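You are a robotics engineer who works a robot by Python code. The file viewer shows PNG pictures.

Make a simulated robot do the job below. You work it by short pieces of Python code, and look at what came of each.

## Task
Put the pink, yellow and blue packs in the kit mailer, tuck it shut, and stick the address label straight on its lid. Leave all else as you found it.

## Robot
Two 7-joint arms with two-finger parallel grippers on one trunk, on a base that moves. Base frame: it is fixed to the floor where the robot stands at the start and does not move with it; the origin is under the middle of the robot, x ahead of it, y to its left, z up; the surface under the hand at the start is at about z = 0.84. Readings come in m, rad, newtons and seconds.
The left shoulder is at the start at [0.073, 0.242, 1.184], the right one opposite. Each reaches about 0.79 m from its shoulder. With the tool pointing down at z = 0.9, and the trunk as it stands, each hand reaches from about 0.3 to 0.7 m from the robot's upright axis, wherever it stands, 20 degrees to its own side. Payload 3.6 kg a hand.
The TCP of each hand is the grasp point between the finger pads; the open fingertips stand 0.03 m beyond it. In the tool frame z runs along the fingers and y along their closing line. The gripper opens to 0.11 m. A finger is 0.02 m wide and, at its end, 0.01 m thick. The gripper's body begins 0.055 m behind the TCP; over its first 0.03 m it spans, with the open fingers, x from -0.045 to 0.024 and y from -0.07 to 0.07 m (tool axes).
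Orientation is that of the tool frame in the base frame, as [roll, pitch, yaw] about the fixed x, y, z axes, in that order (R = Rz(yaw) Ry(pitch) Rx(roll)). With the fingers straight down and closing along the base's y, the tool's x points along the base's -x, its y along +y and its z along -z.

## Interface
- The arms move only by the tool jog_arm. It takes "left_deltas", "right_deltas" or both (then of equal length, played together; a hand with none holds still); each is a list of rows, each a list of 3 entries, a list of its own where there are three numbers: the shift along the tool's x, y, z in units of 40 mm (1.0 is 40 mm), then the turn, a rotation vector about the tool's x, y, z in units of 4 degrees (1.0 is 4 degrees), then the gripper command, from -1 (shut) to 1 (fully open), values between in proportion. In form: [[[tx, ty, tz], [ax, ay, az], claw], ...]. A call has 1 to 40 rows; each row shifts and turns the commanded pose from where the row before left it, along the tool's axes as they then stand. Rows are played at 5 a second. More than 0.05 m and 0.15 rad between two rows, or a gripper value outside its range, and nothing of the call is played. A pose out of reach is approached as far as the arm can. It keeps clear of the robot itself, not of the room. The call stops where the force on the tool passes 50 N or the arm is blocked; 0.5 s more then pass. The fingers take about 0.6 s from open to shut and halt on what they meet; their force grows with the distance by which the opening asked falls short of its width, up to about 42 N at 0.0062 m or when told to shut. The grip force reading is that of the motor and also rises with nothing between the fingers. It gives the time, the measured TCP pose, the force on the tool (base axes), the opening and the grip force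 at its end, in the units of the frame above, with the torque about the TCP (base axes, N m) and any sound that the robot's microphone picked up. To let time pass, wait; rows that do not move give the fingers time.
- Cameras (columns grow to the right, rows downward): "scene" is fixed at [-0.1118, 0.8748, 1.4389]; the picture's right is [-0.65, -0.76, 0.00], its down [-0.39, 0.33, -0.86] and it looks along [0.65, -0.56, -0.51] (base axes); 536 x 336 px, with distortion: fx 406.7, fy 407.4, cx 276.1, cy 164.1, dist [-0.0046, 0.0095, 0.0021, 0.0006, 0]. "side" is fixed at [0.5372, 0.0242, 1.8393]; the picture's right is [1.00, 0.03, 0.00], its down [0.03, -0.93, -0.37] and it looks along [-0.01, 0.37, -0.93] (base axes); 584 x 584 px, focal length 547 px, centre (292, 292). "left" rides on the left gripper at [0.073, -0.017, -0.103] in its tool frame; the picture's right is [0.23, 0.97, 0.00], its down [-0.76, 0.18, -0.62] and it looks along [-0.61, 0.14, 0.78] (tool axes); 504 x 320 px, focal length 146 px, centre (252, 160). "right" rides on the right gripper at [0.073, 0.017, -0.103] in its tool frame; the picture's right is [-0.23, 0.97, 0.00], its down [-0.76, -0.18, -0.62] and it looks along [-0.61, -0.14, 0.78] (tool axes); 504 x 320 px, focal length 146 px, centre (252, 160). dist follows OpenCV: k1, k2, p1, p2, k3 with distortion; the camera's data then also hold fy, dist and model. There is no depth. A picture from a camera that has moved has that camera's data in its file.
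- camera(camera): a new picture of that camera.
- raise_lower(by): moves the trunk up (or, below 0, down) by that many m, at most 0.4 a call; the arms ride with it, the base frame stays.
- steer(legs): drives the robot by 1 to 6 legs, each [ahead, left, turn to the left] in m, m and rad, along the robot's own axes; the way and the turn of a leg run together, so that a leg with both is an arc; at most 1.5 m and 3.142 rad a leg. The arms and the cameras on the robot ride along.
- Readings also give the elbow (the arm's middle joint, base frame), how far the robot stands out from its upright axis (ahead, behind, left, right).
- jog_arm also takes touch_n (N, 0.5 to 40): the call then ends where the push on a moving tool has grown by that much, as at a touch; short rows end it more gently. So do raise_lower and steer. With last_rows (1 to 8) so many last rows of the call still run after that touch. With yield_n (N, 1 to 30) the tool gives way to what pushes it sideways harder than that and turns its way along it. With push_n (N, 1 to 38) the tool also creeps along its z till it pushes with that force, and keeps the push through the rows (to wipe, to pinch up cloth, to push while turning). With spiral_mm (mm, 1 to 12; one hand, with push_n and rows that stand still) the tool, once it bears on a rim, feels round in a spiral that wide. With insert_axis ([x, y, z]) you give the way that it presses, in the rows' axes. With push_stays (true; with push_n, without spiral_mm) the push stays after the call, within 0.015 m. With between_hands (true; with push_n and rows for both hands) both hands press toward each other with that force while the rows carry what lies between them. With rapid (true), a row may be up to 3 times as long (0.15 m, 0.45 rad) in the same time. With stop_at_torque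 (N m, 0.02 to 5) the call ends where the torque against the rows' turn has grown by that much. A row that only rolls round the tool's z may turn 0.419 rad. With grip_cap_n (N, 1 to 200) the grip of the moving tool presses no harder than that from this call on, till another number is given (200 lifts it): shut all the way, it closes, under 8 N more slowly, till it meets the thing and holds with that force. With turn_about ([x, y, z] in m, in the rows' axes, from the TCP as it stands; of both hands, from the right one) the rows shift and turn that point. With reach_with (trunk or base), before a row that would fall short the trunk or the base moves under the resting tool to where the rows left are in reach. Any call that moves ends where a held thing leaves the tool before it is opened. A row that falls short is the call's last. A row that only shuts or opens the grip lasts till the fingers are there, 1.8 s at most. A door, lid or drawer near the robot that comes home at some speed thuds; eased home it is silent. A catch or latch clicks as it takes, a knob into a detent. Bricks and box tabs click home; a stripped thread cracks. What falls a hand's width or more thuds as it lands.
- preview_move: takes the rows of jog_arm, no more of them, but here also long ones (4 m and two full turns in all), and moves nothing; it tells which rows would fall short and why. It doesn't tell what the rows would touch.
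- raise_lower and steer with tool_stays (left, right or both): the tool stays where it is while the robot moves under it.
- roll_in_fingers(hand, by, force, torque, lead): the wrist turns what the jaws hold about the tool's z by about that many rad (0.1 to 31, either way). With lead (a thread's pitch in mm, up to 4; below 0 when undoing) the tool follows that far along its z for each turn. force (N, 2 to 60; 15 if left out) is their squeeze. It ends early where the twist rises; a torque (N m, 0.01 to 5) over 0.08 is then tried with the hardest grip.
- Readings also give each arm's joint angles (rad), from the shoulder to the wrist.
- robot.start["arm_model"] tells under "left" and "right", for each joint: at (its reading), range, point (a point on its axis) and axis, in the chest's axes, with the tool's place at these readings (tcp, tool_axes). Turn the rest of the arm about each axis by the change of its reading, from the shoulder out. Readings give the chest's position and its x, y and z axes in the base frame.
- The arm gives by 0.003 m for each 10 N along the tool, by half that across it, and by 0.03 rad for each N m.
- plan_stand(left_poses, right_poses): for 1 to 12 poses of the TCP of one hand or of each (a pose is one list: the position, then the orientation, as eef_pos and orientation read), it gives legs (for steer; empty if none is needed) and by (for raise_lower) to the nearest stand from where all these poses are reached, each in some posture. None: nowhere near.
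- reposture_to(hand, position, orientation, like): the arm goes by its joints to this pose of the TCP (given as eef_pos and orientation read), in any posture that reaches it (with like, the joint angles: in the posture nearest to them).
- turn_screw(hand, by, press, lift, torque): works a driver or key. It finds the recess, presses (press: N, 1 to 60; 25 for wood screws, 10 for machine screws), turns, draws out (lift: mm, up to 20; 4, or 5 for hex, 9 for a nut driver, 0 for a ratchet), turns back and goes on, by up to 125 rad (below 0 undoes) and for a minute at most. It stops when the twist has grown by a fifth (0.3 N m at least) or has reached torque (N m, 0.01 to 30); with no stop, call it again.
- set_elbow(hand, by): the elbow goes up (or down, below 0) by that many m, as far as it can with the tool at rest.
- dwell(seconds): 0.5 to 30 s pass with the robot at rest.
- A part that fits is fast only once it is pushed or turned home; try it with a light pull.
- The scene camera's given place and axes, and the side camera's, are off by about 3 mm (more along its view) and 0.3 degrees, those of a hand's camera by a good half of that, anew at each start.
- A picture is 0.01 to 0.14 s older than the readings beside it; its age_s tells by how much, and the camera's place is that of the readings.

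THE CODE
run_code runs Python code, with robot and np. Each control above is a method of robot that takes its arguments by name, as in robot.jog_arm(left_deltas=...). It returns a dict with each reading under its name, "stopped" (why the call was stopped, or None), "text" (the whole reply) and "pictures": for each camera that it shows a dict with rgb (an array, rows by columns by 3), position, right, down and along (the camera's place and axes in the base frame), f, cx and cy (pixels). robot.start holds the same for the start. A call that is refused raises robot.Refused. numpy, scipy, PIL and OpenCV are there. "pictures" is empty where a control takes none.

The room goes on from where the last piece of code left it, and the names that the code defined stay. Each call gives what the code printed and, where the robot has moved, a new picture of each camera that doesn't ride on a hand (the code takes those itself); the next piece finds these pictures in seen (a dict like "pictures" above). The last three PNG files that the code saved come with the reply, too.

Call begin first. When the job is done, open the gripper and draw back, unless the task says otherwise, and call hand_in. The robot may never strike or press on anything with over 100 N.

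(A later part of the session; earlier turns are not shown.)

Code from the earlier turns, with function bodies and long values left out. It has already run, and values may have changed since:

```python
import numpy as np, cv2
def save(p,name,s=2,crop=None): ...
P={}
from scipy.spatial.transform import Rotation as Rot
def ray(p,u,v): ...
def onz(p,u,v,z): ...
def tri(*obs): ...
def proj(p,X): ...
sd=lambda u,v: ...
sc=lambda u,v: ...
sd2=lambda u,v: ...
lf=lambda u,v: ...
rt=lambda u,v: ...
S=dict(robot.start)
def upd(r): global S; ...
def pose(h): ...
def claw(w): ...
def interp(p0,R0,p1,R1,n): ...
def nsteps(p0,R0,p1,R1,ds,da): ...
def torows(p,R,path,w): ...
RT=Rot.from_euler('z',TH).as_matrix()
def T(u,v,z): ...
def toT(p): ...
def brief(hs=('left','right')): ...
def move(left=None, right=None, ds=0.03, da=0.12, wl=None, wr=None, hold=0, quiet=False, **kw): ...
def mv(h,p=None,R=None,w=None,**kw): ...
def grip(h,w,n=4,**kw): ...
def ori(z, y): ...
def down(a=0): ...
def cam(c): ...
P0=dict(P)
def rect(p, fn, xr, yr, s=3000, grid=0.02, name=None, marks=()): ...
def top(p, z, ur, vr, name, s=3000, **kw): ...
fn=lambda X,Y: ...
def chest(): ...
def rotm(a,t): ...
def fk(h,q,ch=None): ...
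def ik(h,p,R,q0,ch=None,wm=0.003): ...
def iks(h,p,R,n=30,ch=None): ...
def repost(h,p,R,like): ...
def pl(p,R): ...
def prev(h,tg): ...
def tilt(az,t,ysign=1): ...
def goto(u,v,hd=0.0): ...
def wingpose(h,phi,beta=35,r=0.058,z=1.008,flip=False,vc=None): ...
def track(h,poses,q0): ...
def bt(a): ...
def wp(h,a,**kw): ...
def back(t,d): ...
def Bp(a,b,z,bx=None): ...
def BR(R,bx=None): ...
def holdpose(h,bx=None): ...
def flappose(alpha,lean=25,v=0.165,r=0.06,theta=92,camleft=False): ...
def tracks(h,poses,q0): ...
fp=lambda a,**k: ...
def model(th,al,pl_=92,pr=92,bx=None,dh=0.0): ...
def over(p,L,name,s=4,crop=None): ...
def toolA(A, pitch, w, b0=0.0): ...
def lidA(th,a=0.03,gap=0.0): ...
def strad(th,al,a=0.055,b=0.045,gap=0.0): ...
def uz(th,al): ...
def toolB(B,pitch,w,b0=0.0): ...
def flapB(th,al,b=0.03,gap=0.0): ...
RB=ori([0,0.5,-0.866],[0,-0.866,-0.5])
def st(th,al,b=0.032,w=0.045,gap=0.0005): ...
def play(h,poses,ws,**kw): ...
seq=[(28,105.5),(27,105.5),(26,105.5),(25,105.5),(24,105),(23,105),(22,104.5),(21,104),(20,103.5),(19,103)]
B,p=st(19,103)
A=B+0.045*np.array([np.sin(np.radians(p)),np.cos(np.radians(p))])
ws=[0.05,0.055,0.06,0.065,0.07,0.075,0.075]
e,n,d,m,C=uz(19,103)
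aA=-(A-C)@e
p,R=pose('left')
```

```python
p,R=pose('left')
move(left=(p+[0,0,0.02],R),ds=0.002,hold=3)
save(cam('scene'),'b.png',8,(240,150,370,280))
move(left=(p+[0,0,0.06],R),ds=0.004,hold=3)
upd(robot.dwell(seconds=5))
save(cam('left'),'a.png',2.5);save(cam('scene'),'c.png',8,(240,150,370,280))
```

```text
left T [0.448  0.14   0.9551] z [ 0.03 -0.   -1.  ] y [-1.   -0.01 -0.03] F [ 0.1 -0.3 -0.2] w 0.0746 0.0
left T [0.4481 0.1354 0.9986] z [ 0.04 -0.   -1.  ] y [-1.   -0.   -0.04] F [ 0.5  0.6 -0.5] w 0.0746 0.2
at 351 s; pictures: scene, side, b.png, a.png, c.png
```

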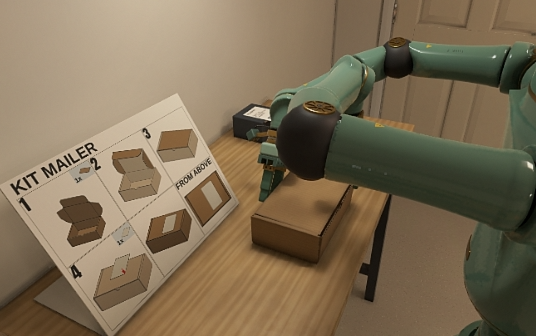

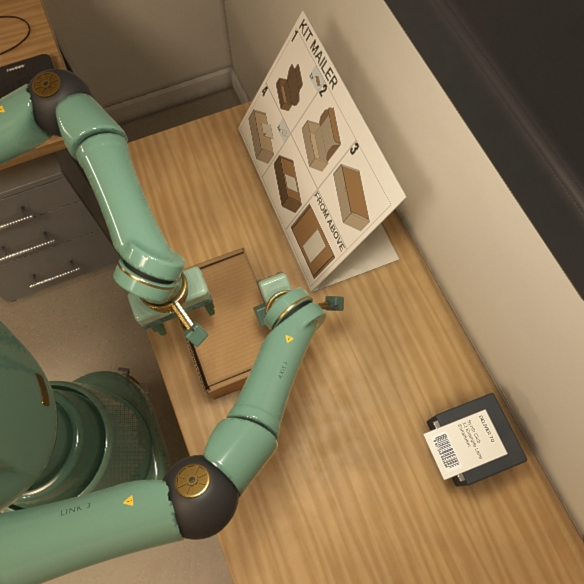

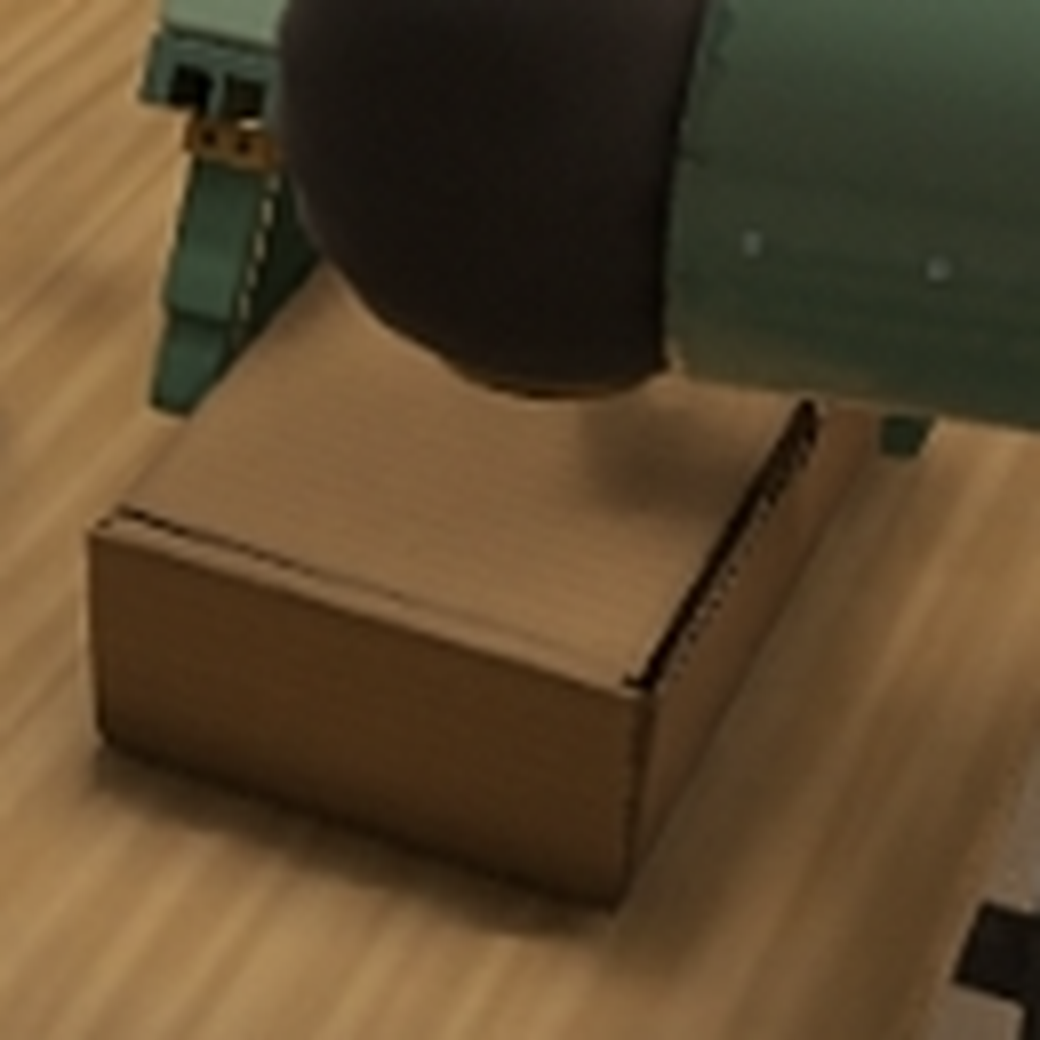

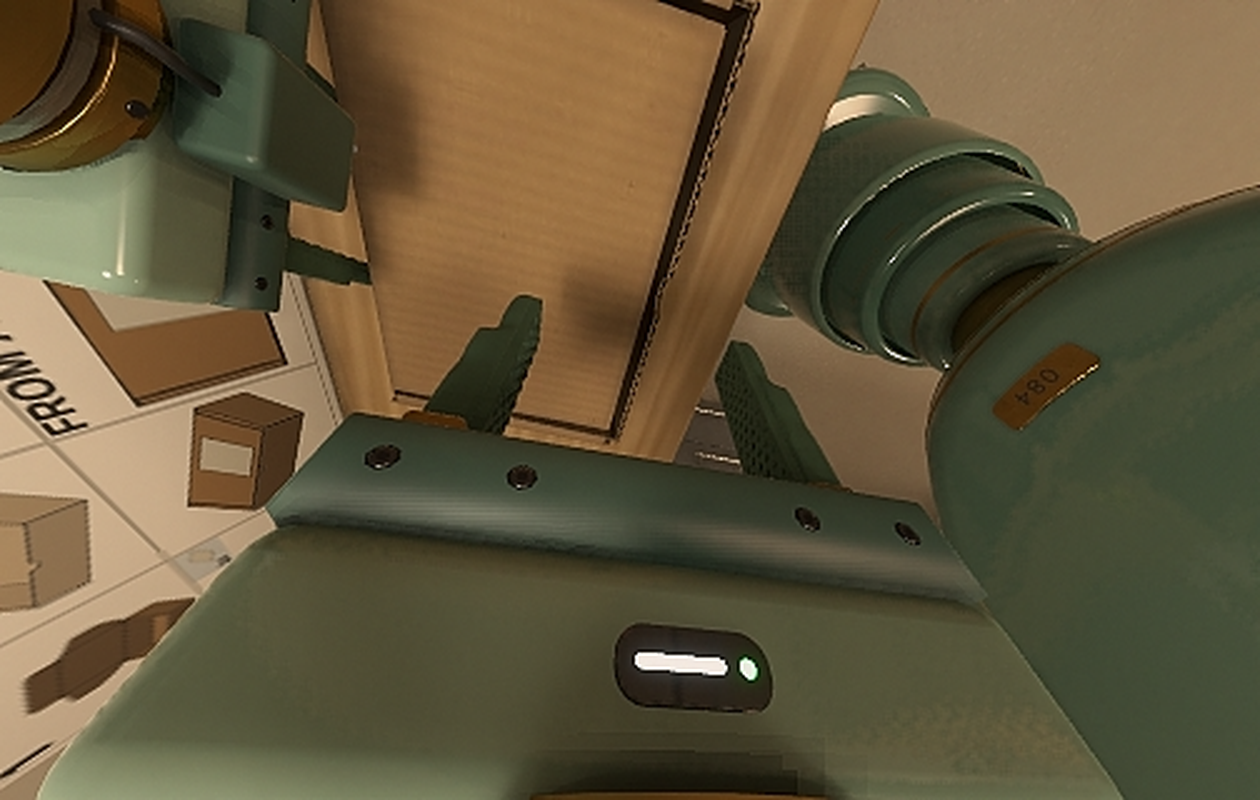

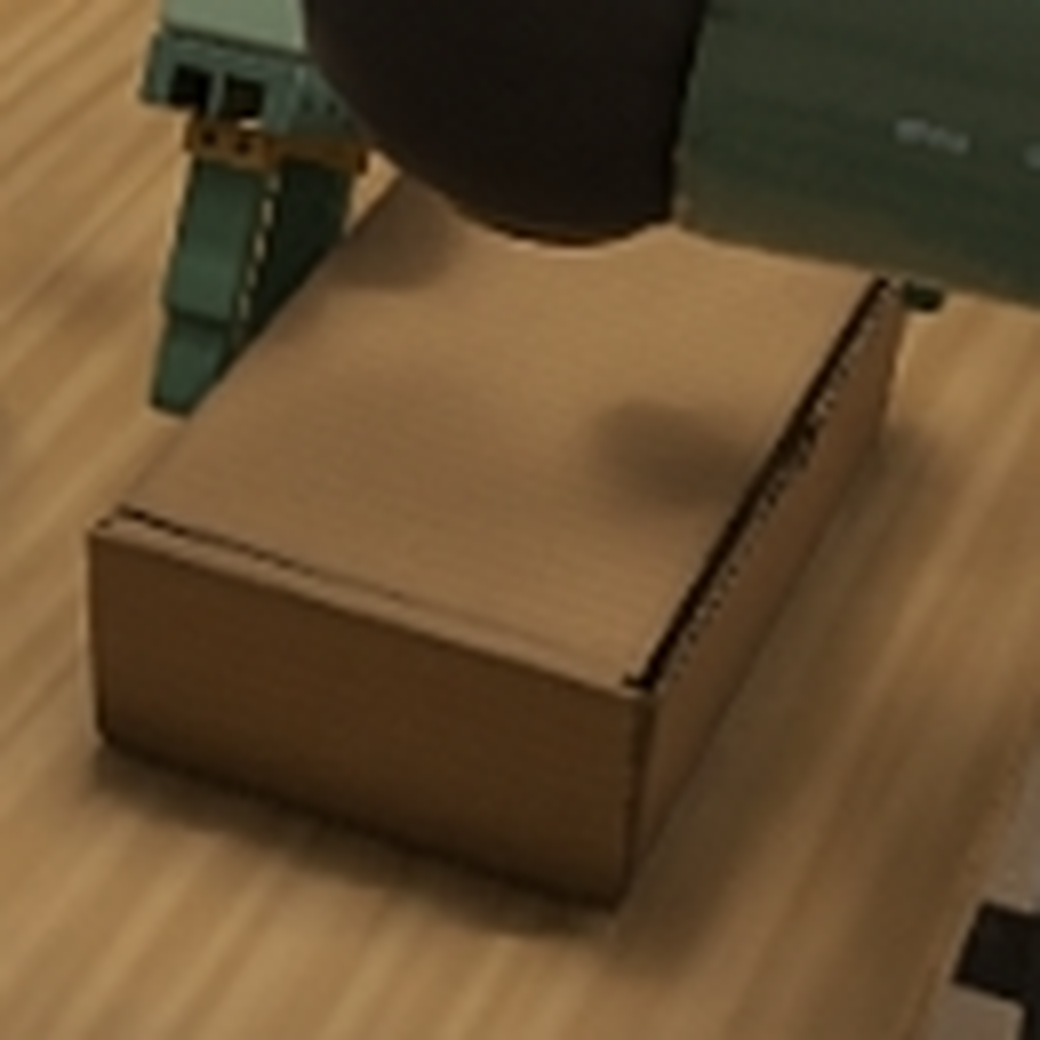

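```python
move(right=[(T(0.625,0.13,0.905),RB),(T(0.625,0.07,1.0),RB),(T(0.60,-0.12,1.02),RB)],ds=0.02)
move(left=(T(0.42,0.36,1.08),down(70)))
def fwd(pitch,yaw=0,roll=0):
    # tool along +u (yawed), pitched down; roll 0: camera on top, fingers side by side; roll +-90: fingers above and below
    R=np.stack([[0,0,1.],[0,-1.,0],[1.,0,0]],1)
    return RT@Rot.from_euler('z',yaw,degrees=True).as_matrix()@Rot.from_euler('y',pitch,degrees=True).as_matrix()@R@Rot.from_euler('z',roll,degrees=True).as_matrix()
print(S['right_joint angles'])
for roll in (90,-90):
    for nm,p,R in [('pick',T(0.73,-0.22,0.913),fwd(0,-2,roll)),('place',T(0.44,0.12,0.94),fwd(10,0,roll))]:
        print(roll,nm,'cam side',toT(R[:,0]).round(1)); iks('right',p,R,n=16)
top(cam('side'),0.911,(0.40,0.64),(-0.02,0.30),'a.png')
```

```text
right T [ 0.601  -0.1173  1.0226] z [ 0.01  0.5  -0.87] y [ 0.   -0.87 -0.5 ] F [ 0.4 -0.5 -1.1] w 0.0496 0.1
left T [0.4202 0.3609 1.0803] z [ 0.01 -0.   -1.  ] y [-0.94  0.35 -0.01] F [ 0.5 -0.9 -0.4] w 0.0746 0.0
[1.946, 0.784, -1.967, 1.25, -1.25, 1.443, -0.138]
90 pick cam side [-0. -1.  0.]
[ 0.92  0.7  -1.08  1.13 -0.99 -0.57  0.84] margin 1.10 elbow [ 0.28 -0.28  1.01]
[ 0.63  0.35 -0.19  1.13 -0.98 -0.05 -0.17] margin 0.76 elbow [ 0.25 -0.2   0.94]
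[ 0.62  0.33 -0.15  1.13 -0.52 -0.03 -0.68] margin 0.73 elbow [ 0.25 -0.2   0.94]
[ 0.62  0.22  0.04  1.13 -1.89  0.12  0.44] margin 0.62 elbow [ 0.25 -0.17  0.93]
[ 0.62  0.34 -0.15  1.13  2.47  0.03  2.59] margin 0.39 elbow [ 0.25 -0.2   0.94]
90 place cam side [ 0. -1.  0.]
[ 0.27  0.17 -1.09  2.11  1.66  1.54  2.17] margin 0.40 elbow [ 0.14 -0.13  0.88]
[ 0.37  0.22 -1.18  2.11 -0.48 -1.67  0.05] margin 0.40 elbow [ 0.17 -0.14  0.89]
-90 pick cam side [0. 1. 0.]
[ 0.71  0.55 -0.58  1.13  1.78  0.3   0.38] margin 0.95 elbow [ 0.26 -0.25  0.97]
[ 1.08  0.75 -1.39  1.13 -0.85 -0.71 -2.15] margin 0.86 elbow [ 0.29 -0.29  1.04]
[ 0.62  0.3  -0.09  1.13  0.82 -0.04  1.07] margin 0.70 elbow [ 0.25 -0.19  0.93]
[ 0.62  0.29 -0.07  1.13 -2.2   0.05 -2.25] margin 0.67 elbow [ 0.25 -0.19  0.93]
[ 0.86 -0.24  0.96  1.13  1.2  -0.75  0.03] margin 0.16 elbow [ 0.31 -0.05  0.96]
[ 1.3  -0.32  1.81  1.13  0.92 -1.15 -0.29] margin 0.08 elbow [ 0.37 -0.03  1.06]
-90 place cam side [0. 1. 0.]
[ 0.3   0.19 -1.12  2.11  1.66  1.58 -0.96] margin 0.40 elbow [ 0.15 -0.13  0.88]
[ 0.9   0.3  -1.66  2.11  0.13 -2.28 -2.4 ] margin 0.40 elbow [ 0.3  -0.17  0.96]
[-0.1  -0.1  -0.77  2.11 -0.88 -1.    2.64] margin 0.30 elbow [ 0.04 -0.05  0.88]
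at 359 s; pictures: scene, side, a.png
```

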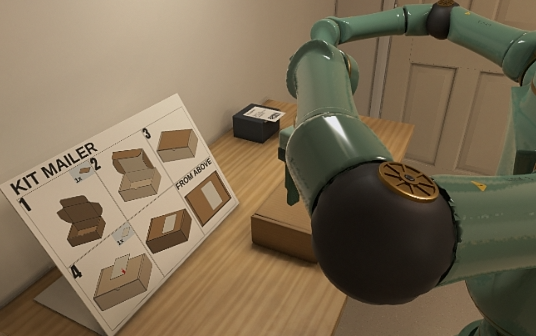

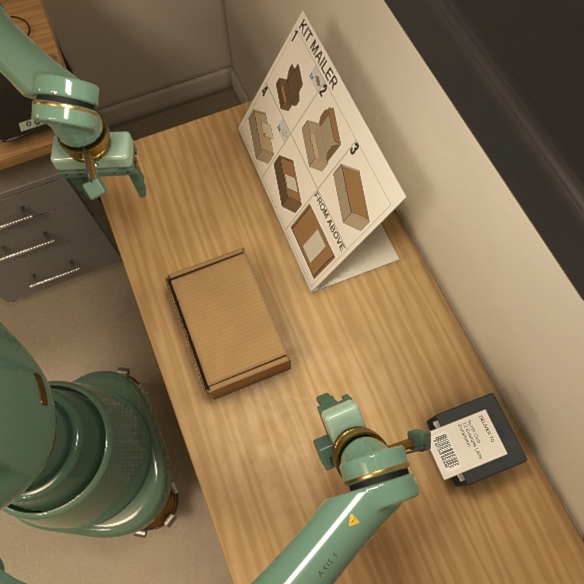

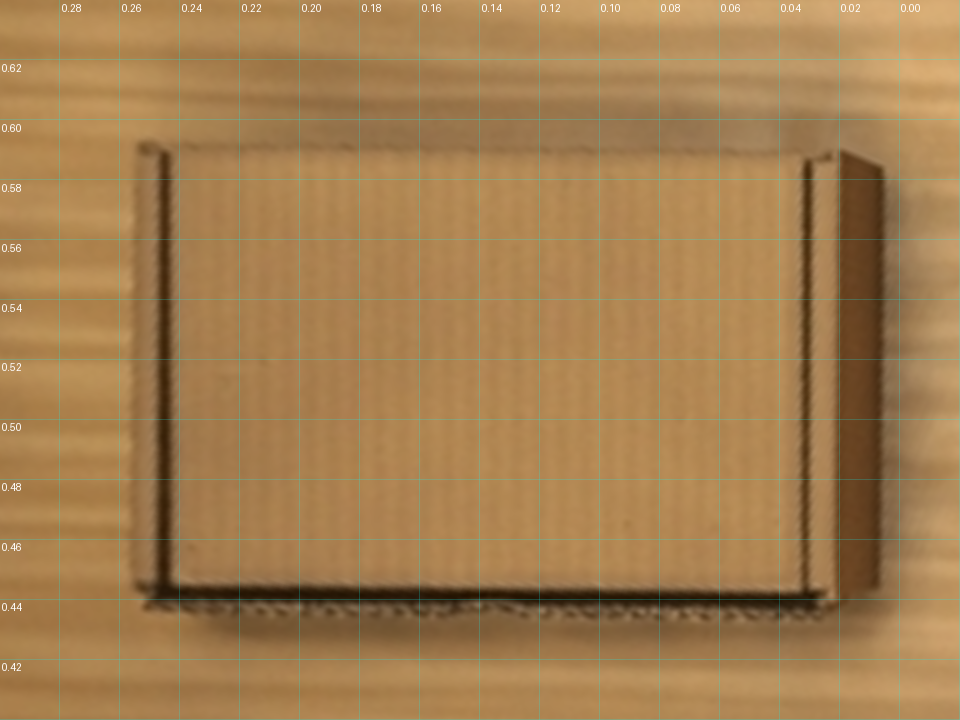

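```python
top(P0['side'],0.9135,(0.70,0.90),(-0.32,-0.12),'a.png',s=4500)
move(right=[(T(0.66,-0.21,1.0),fwd(50,0,0))],hold=1)
save(cam('right'),'b.png',2.5); Plab1=P['right']
top(Plab1,0.9135,(0.70,0.90),(-0.32,-0.12),'c.png',s=4500)
print(S['right_joint angles'])
```

```text
right T [ 0.6606 -0.2082  1.    ] z [ 0.64  0.   -0.77] y [ 0. -1.  0.] F [ 1.1 -0.1  1. ] w 0.0496 0.0
[2.032, 0.925, -2.152, 1.595, -2.162, 0.834, 0.693]
at 361 s; pictures: scene, side, a.png, b.png, c.png
```

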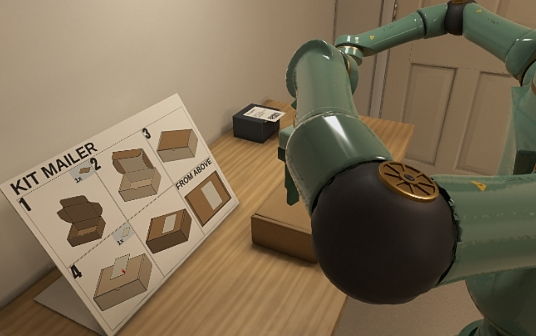

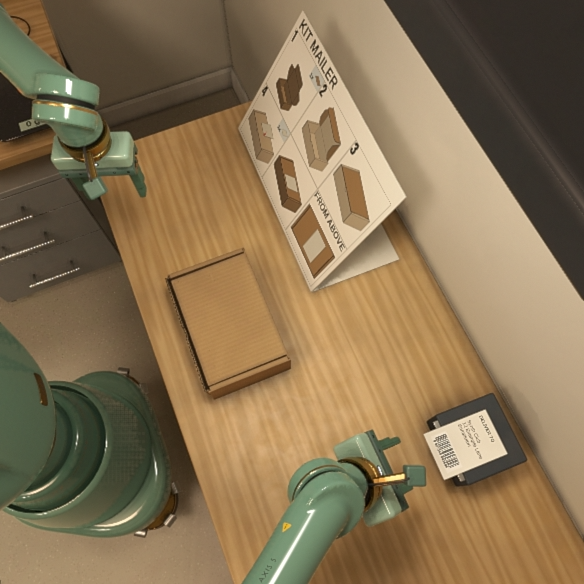

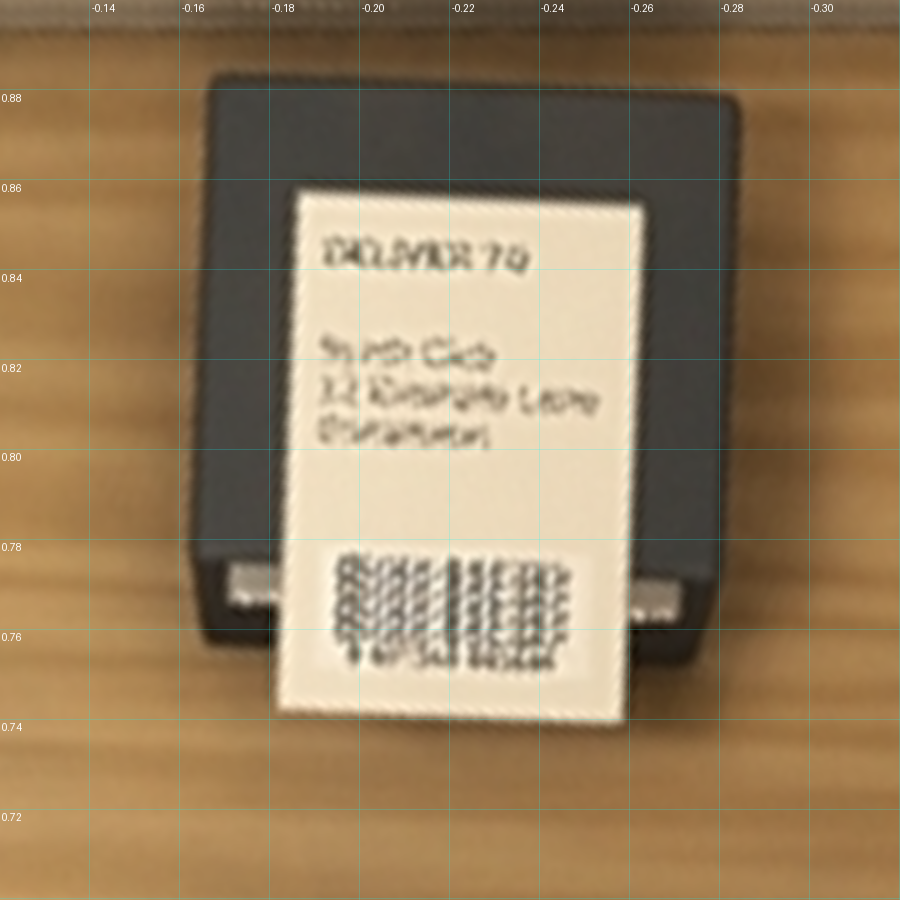

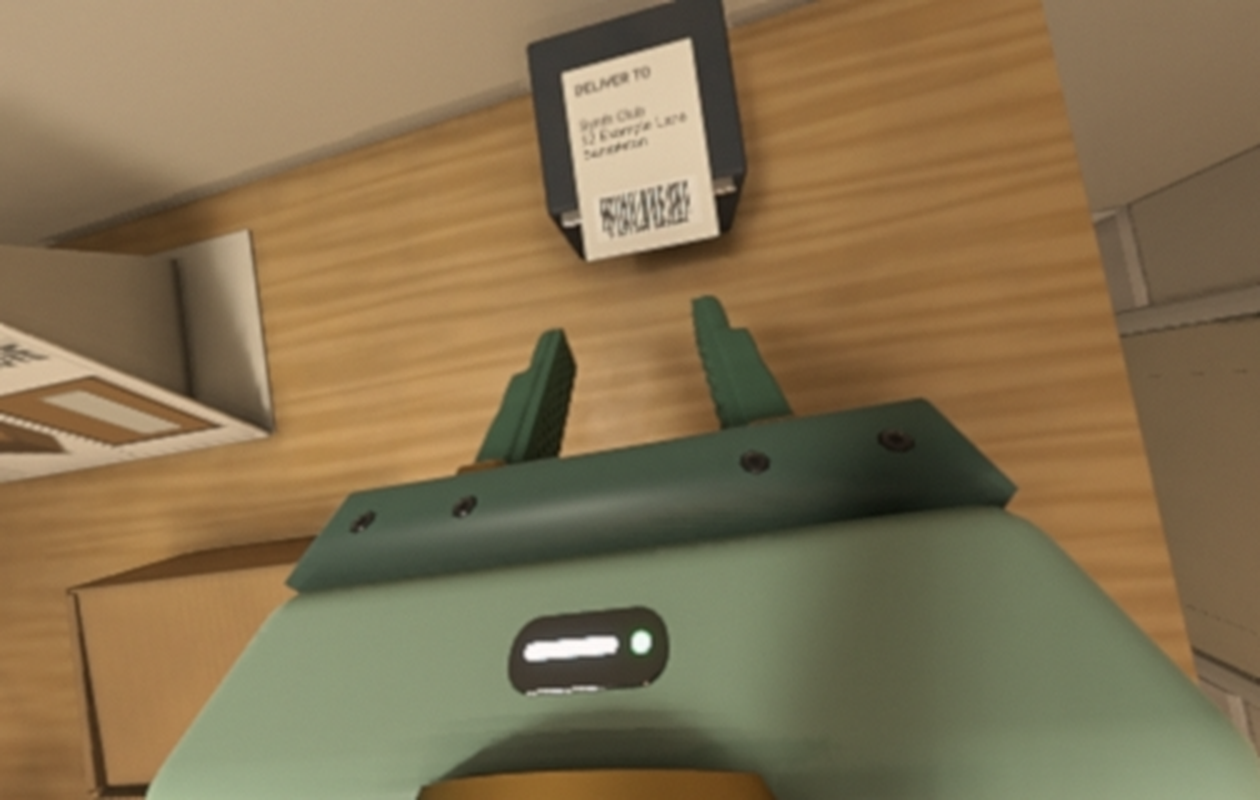

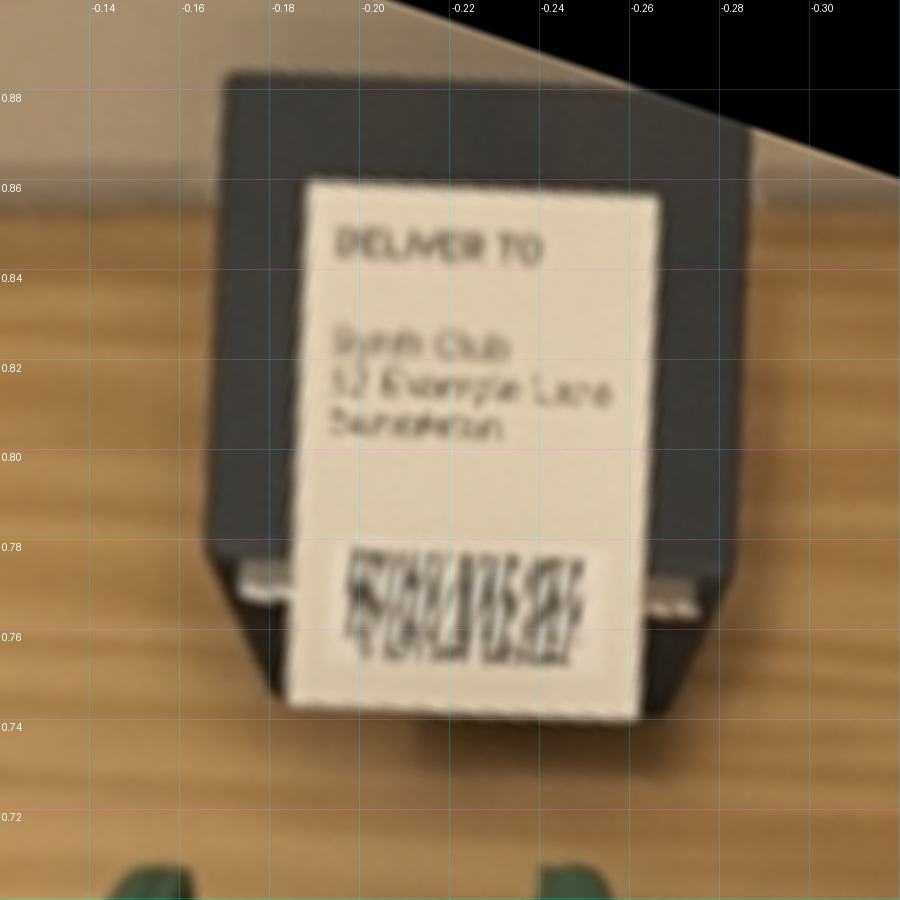

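```python
mv('right',T(0.62,-0.22,1.08),fwd(50,0,0),w=0.03)
RP=fwd(3,-2.4,90)
try:
    repost('right',T(0.64,-0.22,1.05),RP,[1.1,0.8,-1.08,1.5,-0.99,-0.57,0.84])
except robot.Refused as e: print(e)
print(toT(S['right_elbow']))
prev('right',[(T(0.68,-0.2205,0.917),RP),(T(0.727,-0.222,0.916),RP)])
```

```text
right T [ 0.6196 -0.2187  1.0804] z [ 0.64 -0.   -0.77] y [ 0. -1.  0.] F [-0.1  0.  -0.2] w 0.0297 0.1
ik [ 0.68  1.02 -0.67  1.9  -0.06 -0.78 -0.01] 9.181180391160225e-06 0.6177577567556245
right T [ 0.6396 -0.2189  1.0502] z [ 1.   -0.04 -0.05] y [-0.05  0.   -1.  ] F [-0.8  0.   1.1] w 0.0297 0.0
[0.726, 1.049, -0.73, 1.901, -0.063, -0.803, 0.044]
[ 0.2027 -0.3583  1.0518]
every row is in reach
at 366 s; pictures: scene, side
```

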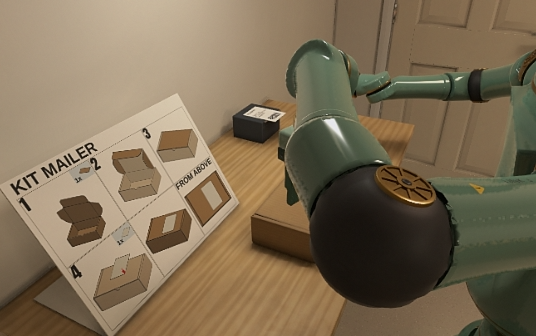

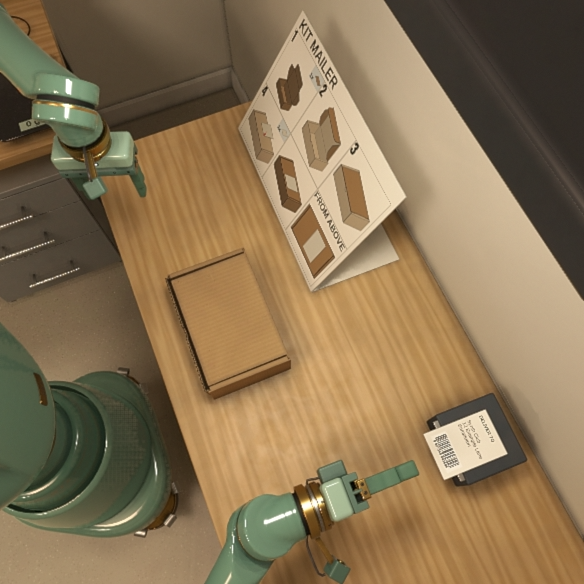

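```python
mv('right',T(0.685,-0.2205,0.96),RP,hold=1)
mv('right',T(0.695,-0.2205,0.917),RP,ds=0.006,touch_n=4)
lab=[T(0.7428,-0.1842,0.9148),T(0.7396,-0.2606,0.9148),T(0.854,-0.265,0.9148),T(0.857,-0.189,0.9148),T(0.7428,-0.1842,0.9148)]
over(cam('right'),[lab],'a.png',5,(160,20,360,180)); save(P['right'],'b.png',2.5)
print(S['right_joint angles'],toT(S['right_elbow']))
```

```text
right T [ 0.6849 -0.2216  0.9606] z [ 1.   -0.04 -0.05] y [-0.05  0.   -1.  ] F [0.6 0.3 0.1] w 0.0297 0.1
right T [ 0.6957 -0.2197  0.9169] z [ 1.   -0.04 -0.05] y [-0.05  0.   -1.  ] F [0.4 0.2 0.5] w 0.0297 0.0
[0.628, 0.681, -0.623, 1.367, -0.747, -0.415, 0.225] [ 0.2271 -0.2827  0.973 ]
at 369 s; pictures: scene, side, a.png, b.png
```

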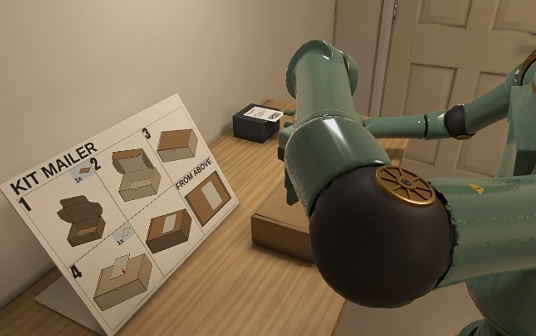

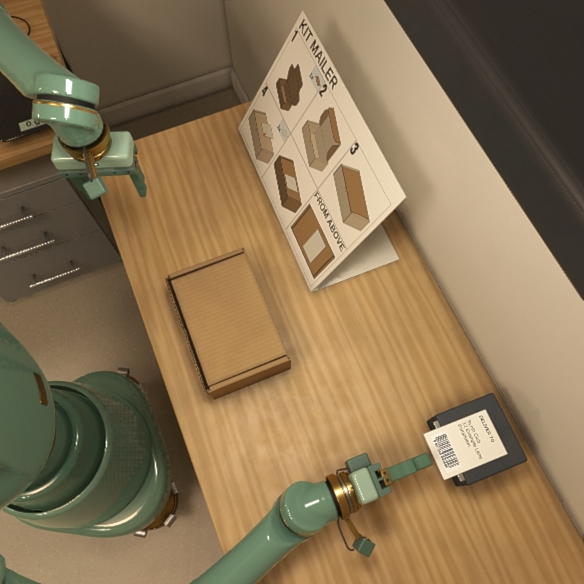

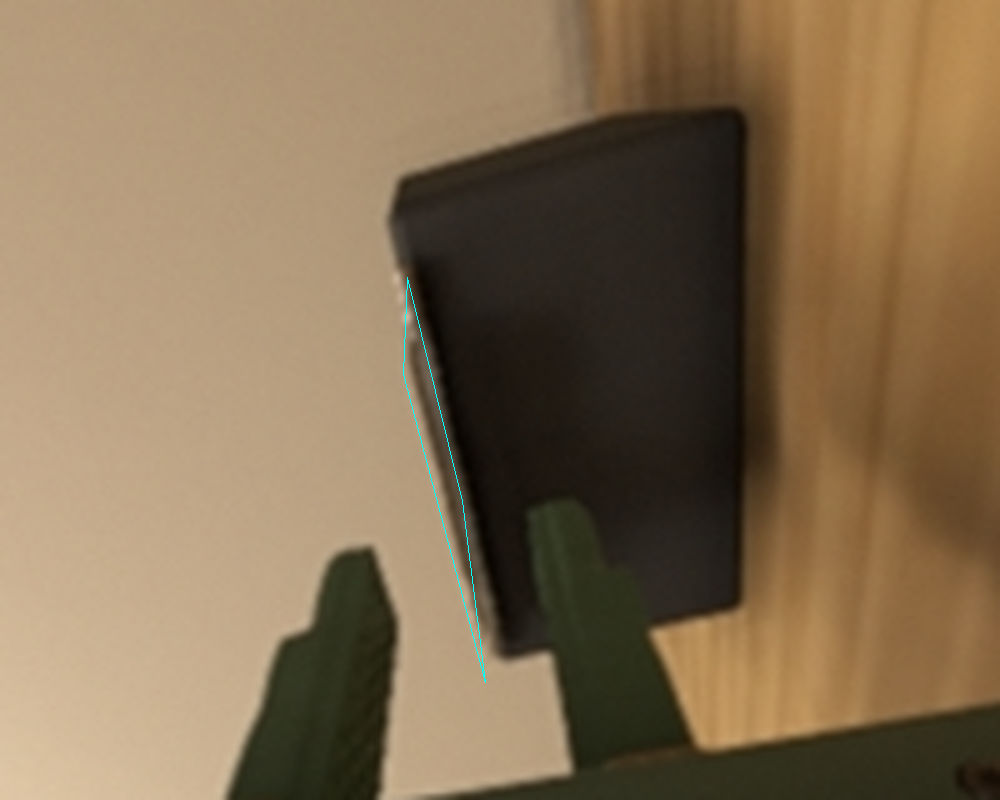

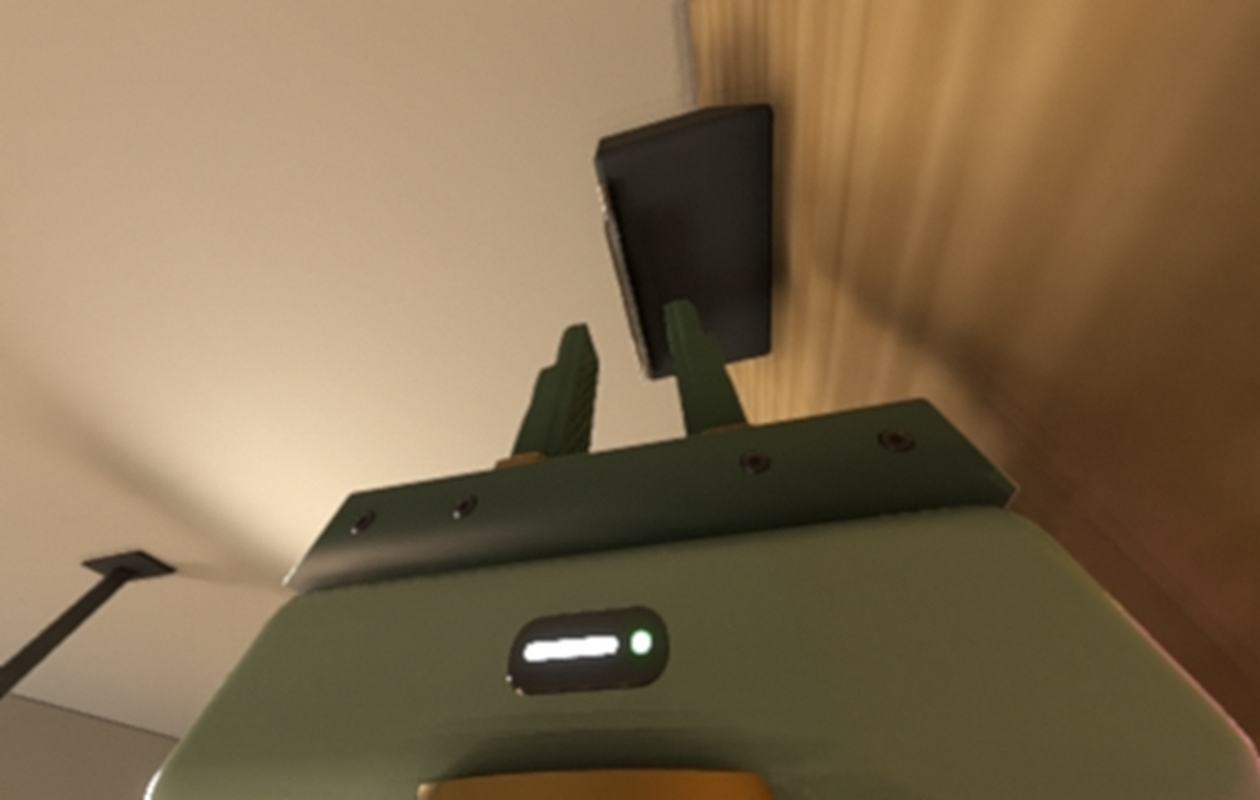

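```python
mv('right',T(0.727,-0.2222,0.9158),RP,ds=0.004,touch_n=3,hold=1)
mv('right',T(0.727,-0.2222,0.9158),RP,hold=1)
grip('right',0.008)
save(cam('right'),'a.png',5,(160,20,360,180))
grip('right',0.0,n=3,grip_cap_n=25)
save(cam('right'),'b.png',5,(160,20,360,180))
top(cam('side'),0.9145,(0.68,0.90),(-0.32,-0.12),'c.png',s=4500)
Pgrip=pose('right')
```

```text
right T [ 0.7268 -0.2229  0.9149] z [ 1.   -0.04 -0.05] y [-0.05  0.   -1.  ] F [ 0.   0.1 -0.3] w 0.0297 0.0
right T [ 0.7273 -0.2226  0.9159] z [ 1.   -0.04 -0.05] y [-0.05  0.   -1.  ] F [-0.4 -0.   0.3] w 0.0297 0.0
right T [ 0.727  -0.2227  0.9159] z [ 1.   -0.04 -0.05] y [-0.05  0.   -1.  ] F [-0.  -0.8 -0.7] w 0.0097 0.1
right T [ 0.7261 -0.2219  0.918 ] z [ 1.   -0.04 -0.04] y [-0.04  0.   -1.  ] F [1.3 0.  2.4] w 0.0 35.1
at 374 s; pictures: scene, side, a.png, b.png, c.png
```

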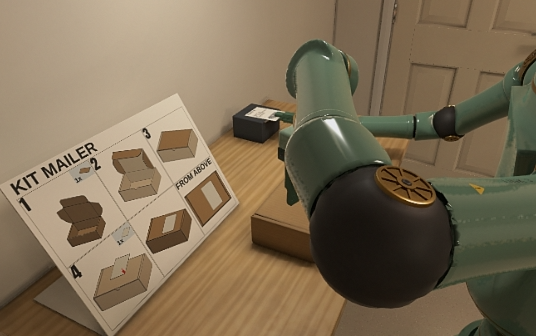

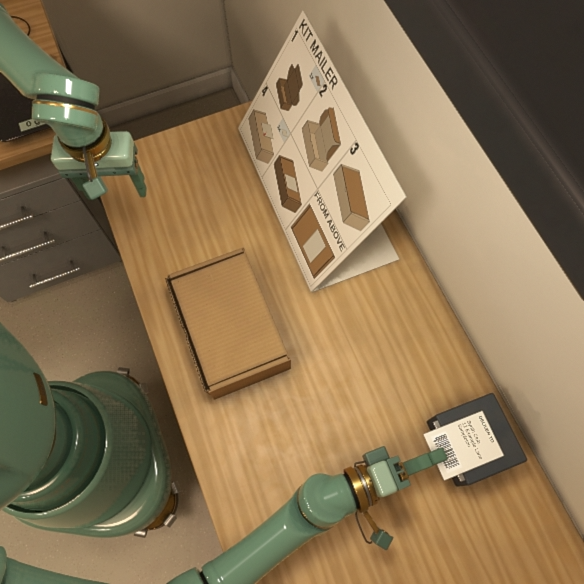

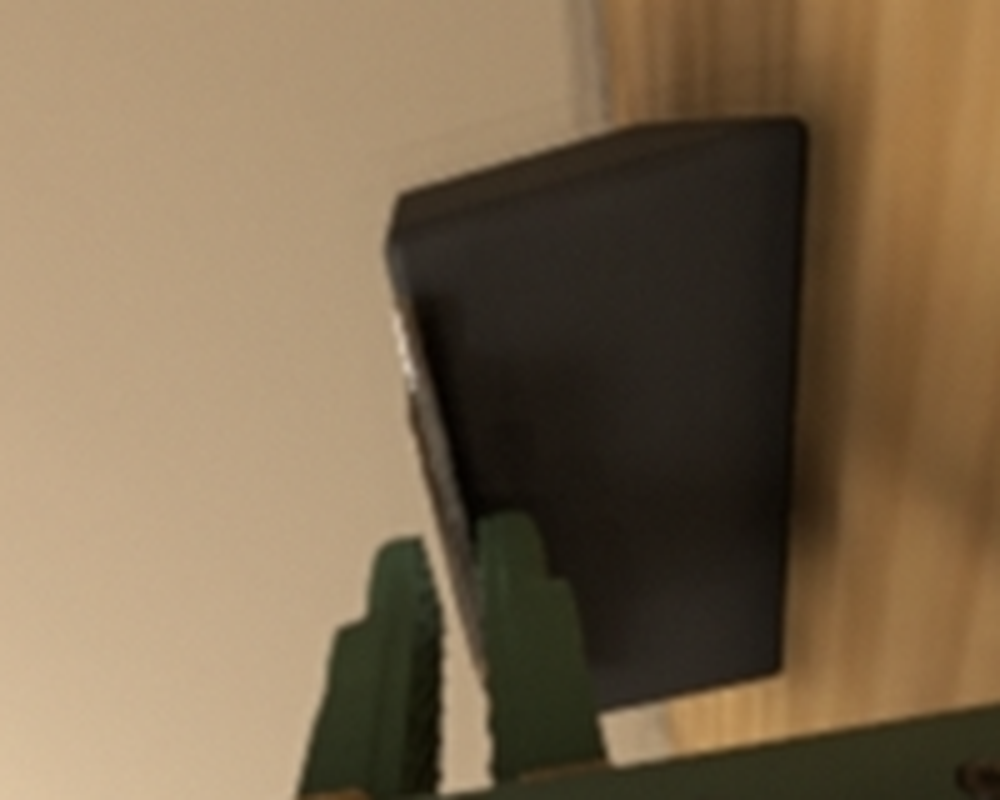

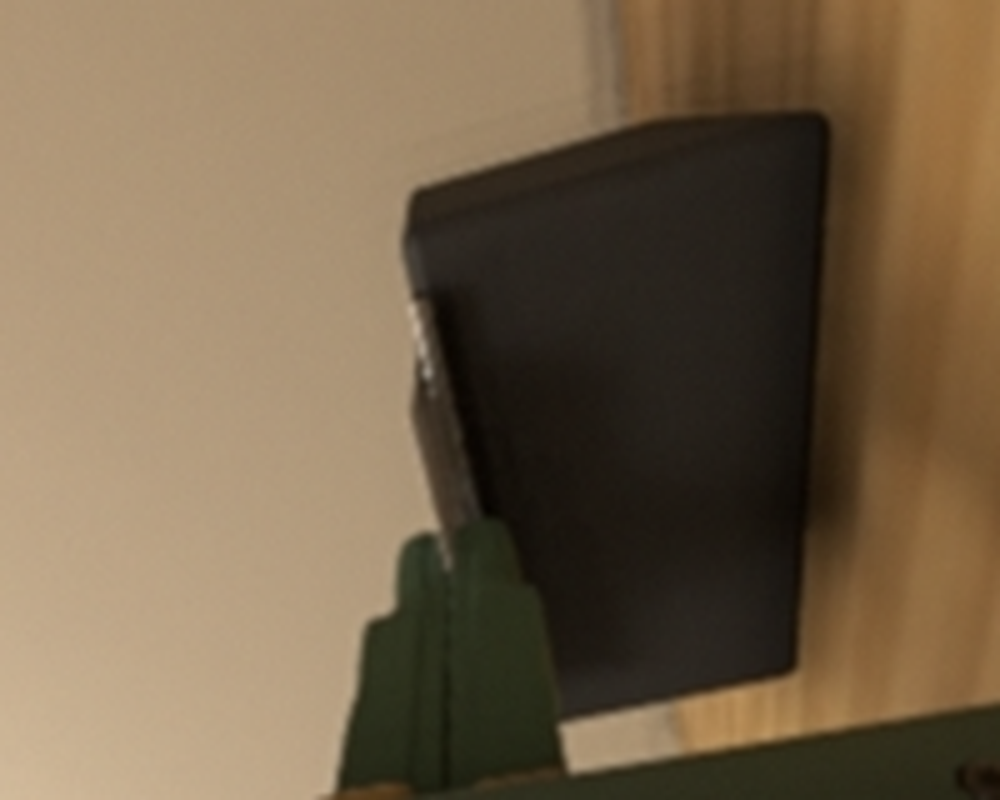

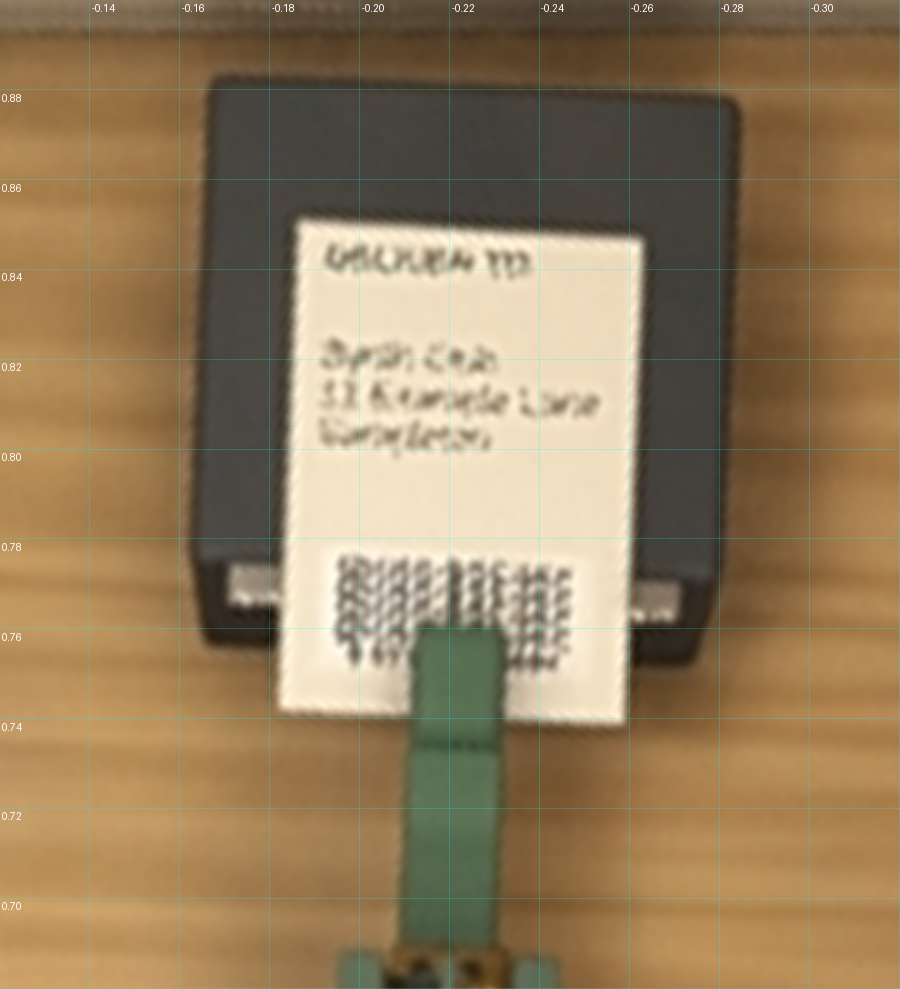

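```python
R0=fwd(0,-2.4,90)
mv('right',T(0.726,-0.222,0.918),R0,da=0.02,hold=1)
mv('right',T(0.722,-0.222,0.935),R0,ds=0.002,touch_n=10,hold=1)
print(S['text'])
save(cam('right'),'b.png',5,(160,20,360,180))
top(cam('side'),0.935,(0.68,0.90),(-0.32,-0.12),'c.png',s=4500)
save(cam('scene'),'a.png',8,(220,85,320,155))
```

```text
right T [ 0.7248 -0.2228  0.9162] z [ 1.   -0.04 -0.01] y [-0.01 -0.   -1.  ] F [-0.4 -0.5  1. ] w 0.0 34.6
right T [ 0.7238 -0.2213  0.935 ] z [ 1.   -0.04 -0.01] y [-0.01 -0.   -1.  ] F [1.2 0.4 0.1] w 0.0 34.8
time_s: 377.5
left_eef_pos: [0.2321, 0.5024, 1.0788]
left_orientation: [-3.135, 0.0, -1.496]
left_force: [-0.1, 0.4, -0.6]
left_torque: [0.02, 0.02, 0.01]
left_grip_width: 0.0746
left_grasp_force: 0.0
left_joint angles: [2.084, 0.942, -1.707, 2.147, -1.934, 1.936, -1.356]
left_elbow: [0.0074, 0.6821, 1.2577]
right_eef_pos: [0.7504, 0.0988, 0.935]
right_orientation: [-1.579, -0.002, -1.183]
right_force: [0.9, 0.8, 0.1]
right_torque: [0.01, 0.01, -0.01]
right_grip_width: 0.0
right_grasp_force: 34.8
right_joint angles: [0.698, 0.604, -0.574, 1.253, -0.869, -0.335, 0.239]
right_elbow: [0.3368, -0.1381, 0.9724]
right joints allow a turn about the tool's z of: [6.109, -4.538]
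trunk travel left (down, up): [-0.301, 0.462]
robot x, y, heading: [-0.0386, 0.137, 0.427]
stands out: [0.736, 0.303, 0.542, 0.481]
chest position: [0.0069, 0.1574, 1.1876]
chest axes: [[0.9011, 0.4081, -0.1463], [-0.4126, 0.9109, 0.0], [0.1332, 0.0603, 0.9892]]
at 378 s; pictures: scene, side, b.png, c.png, a.png
```

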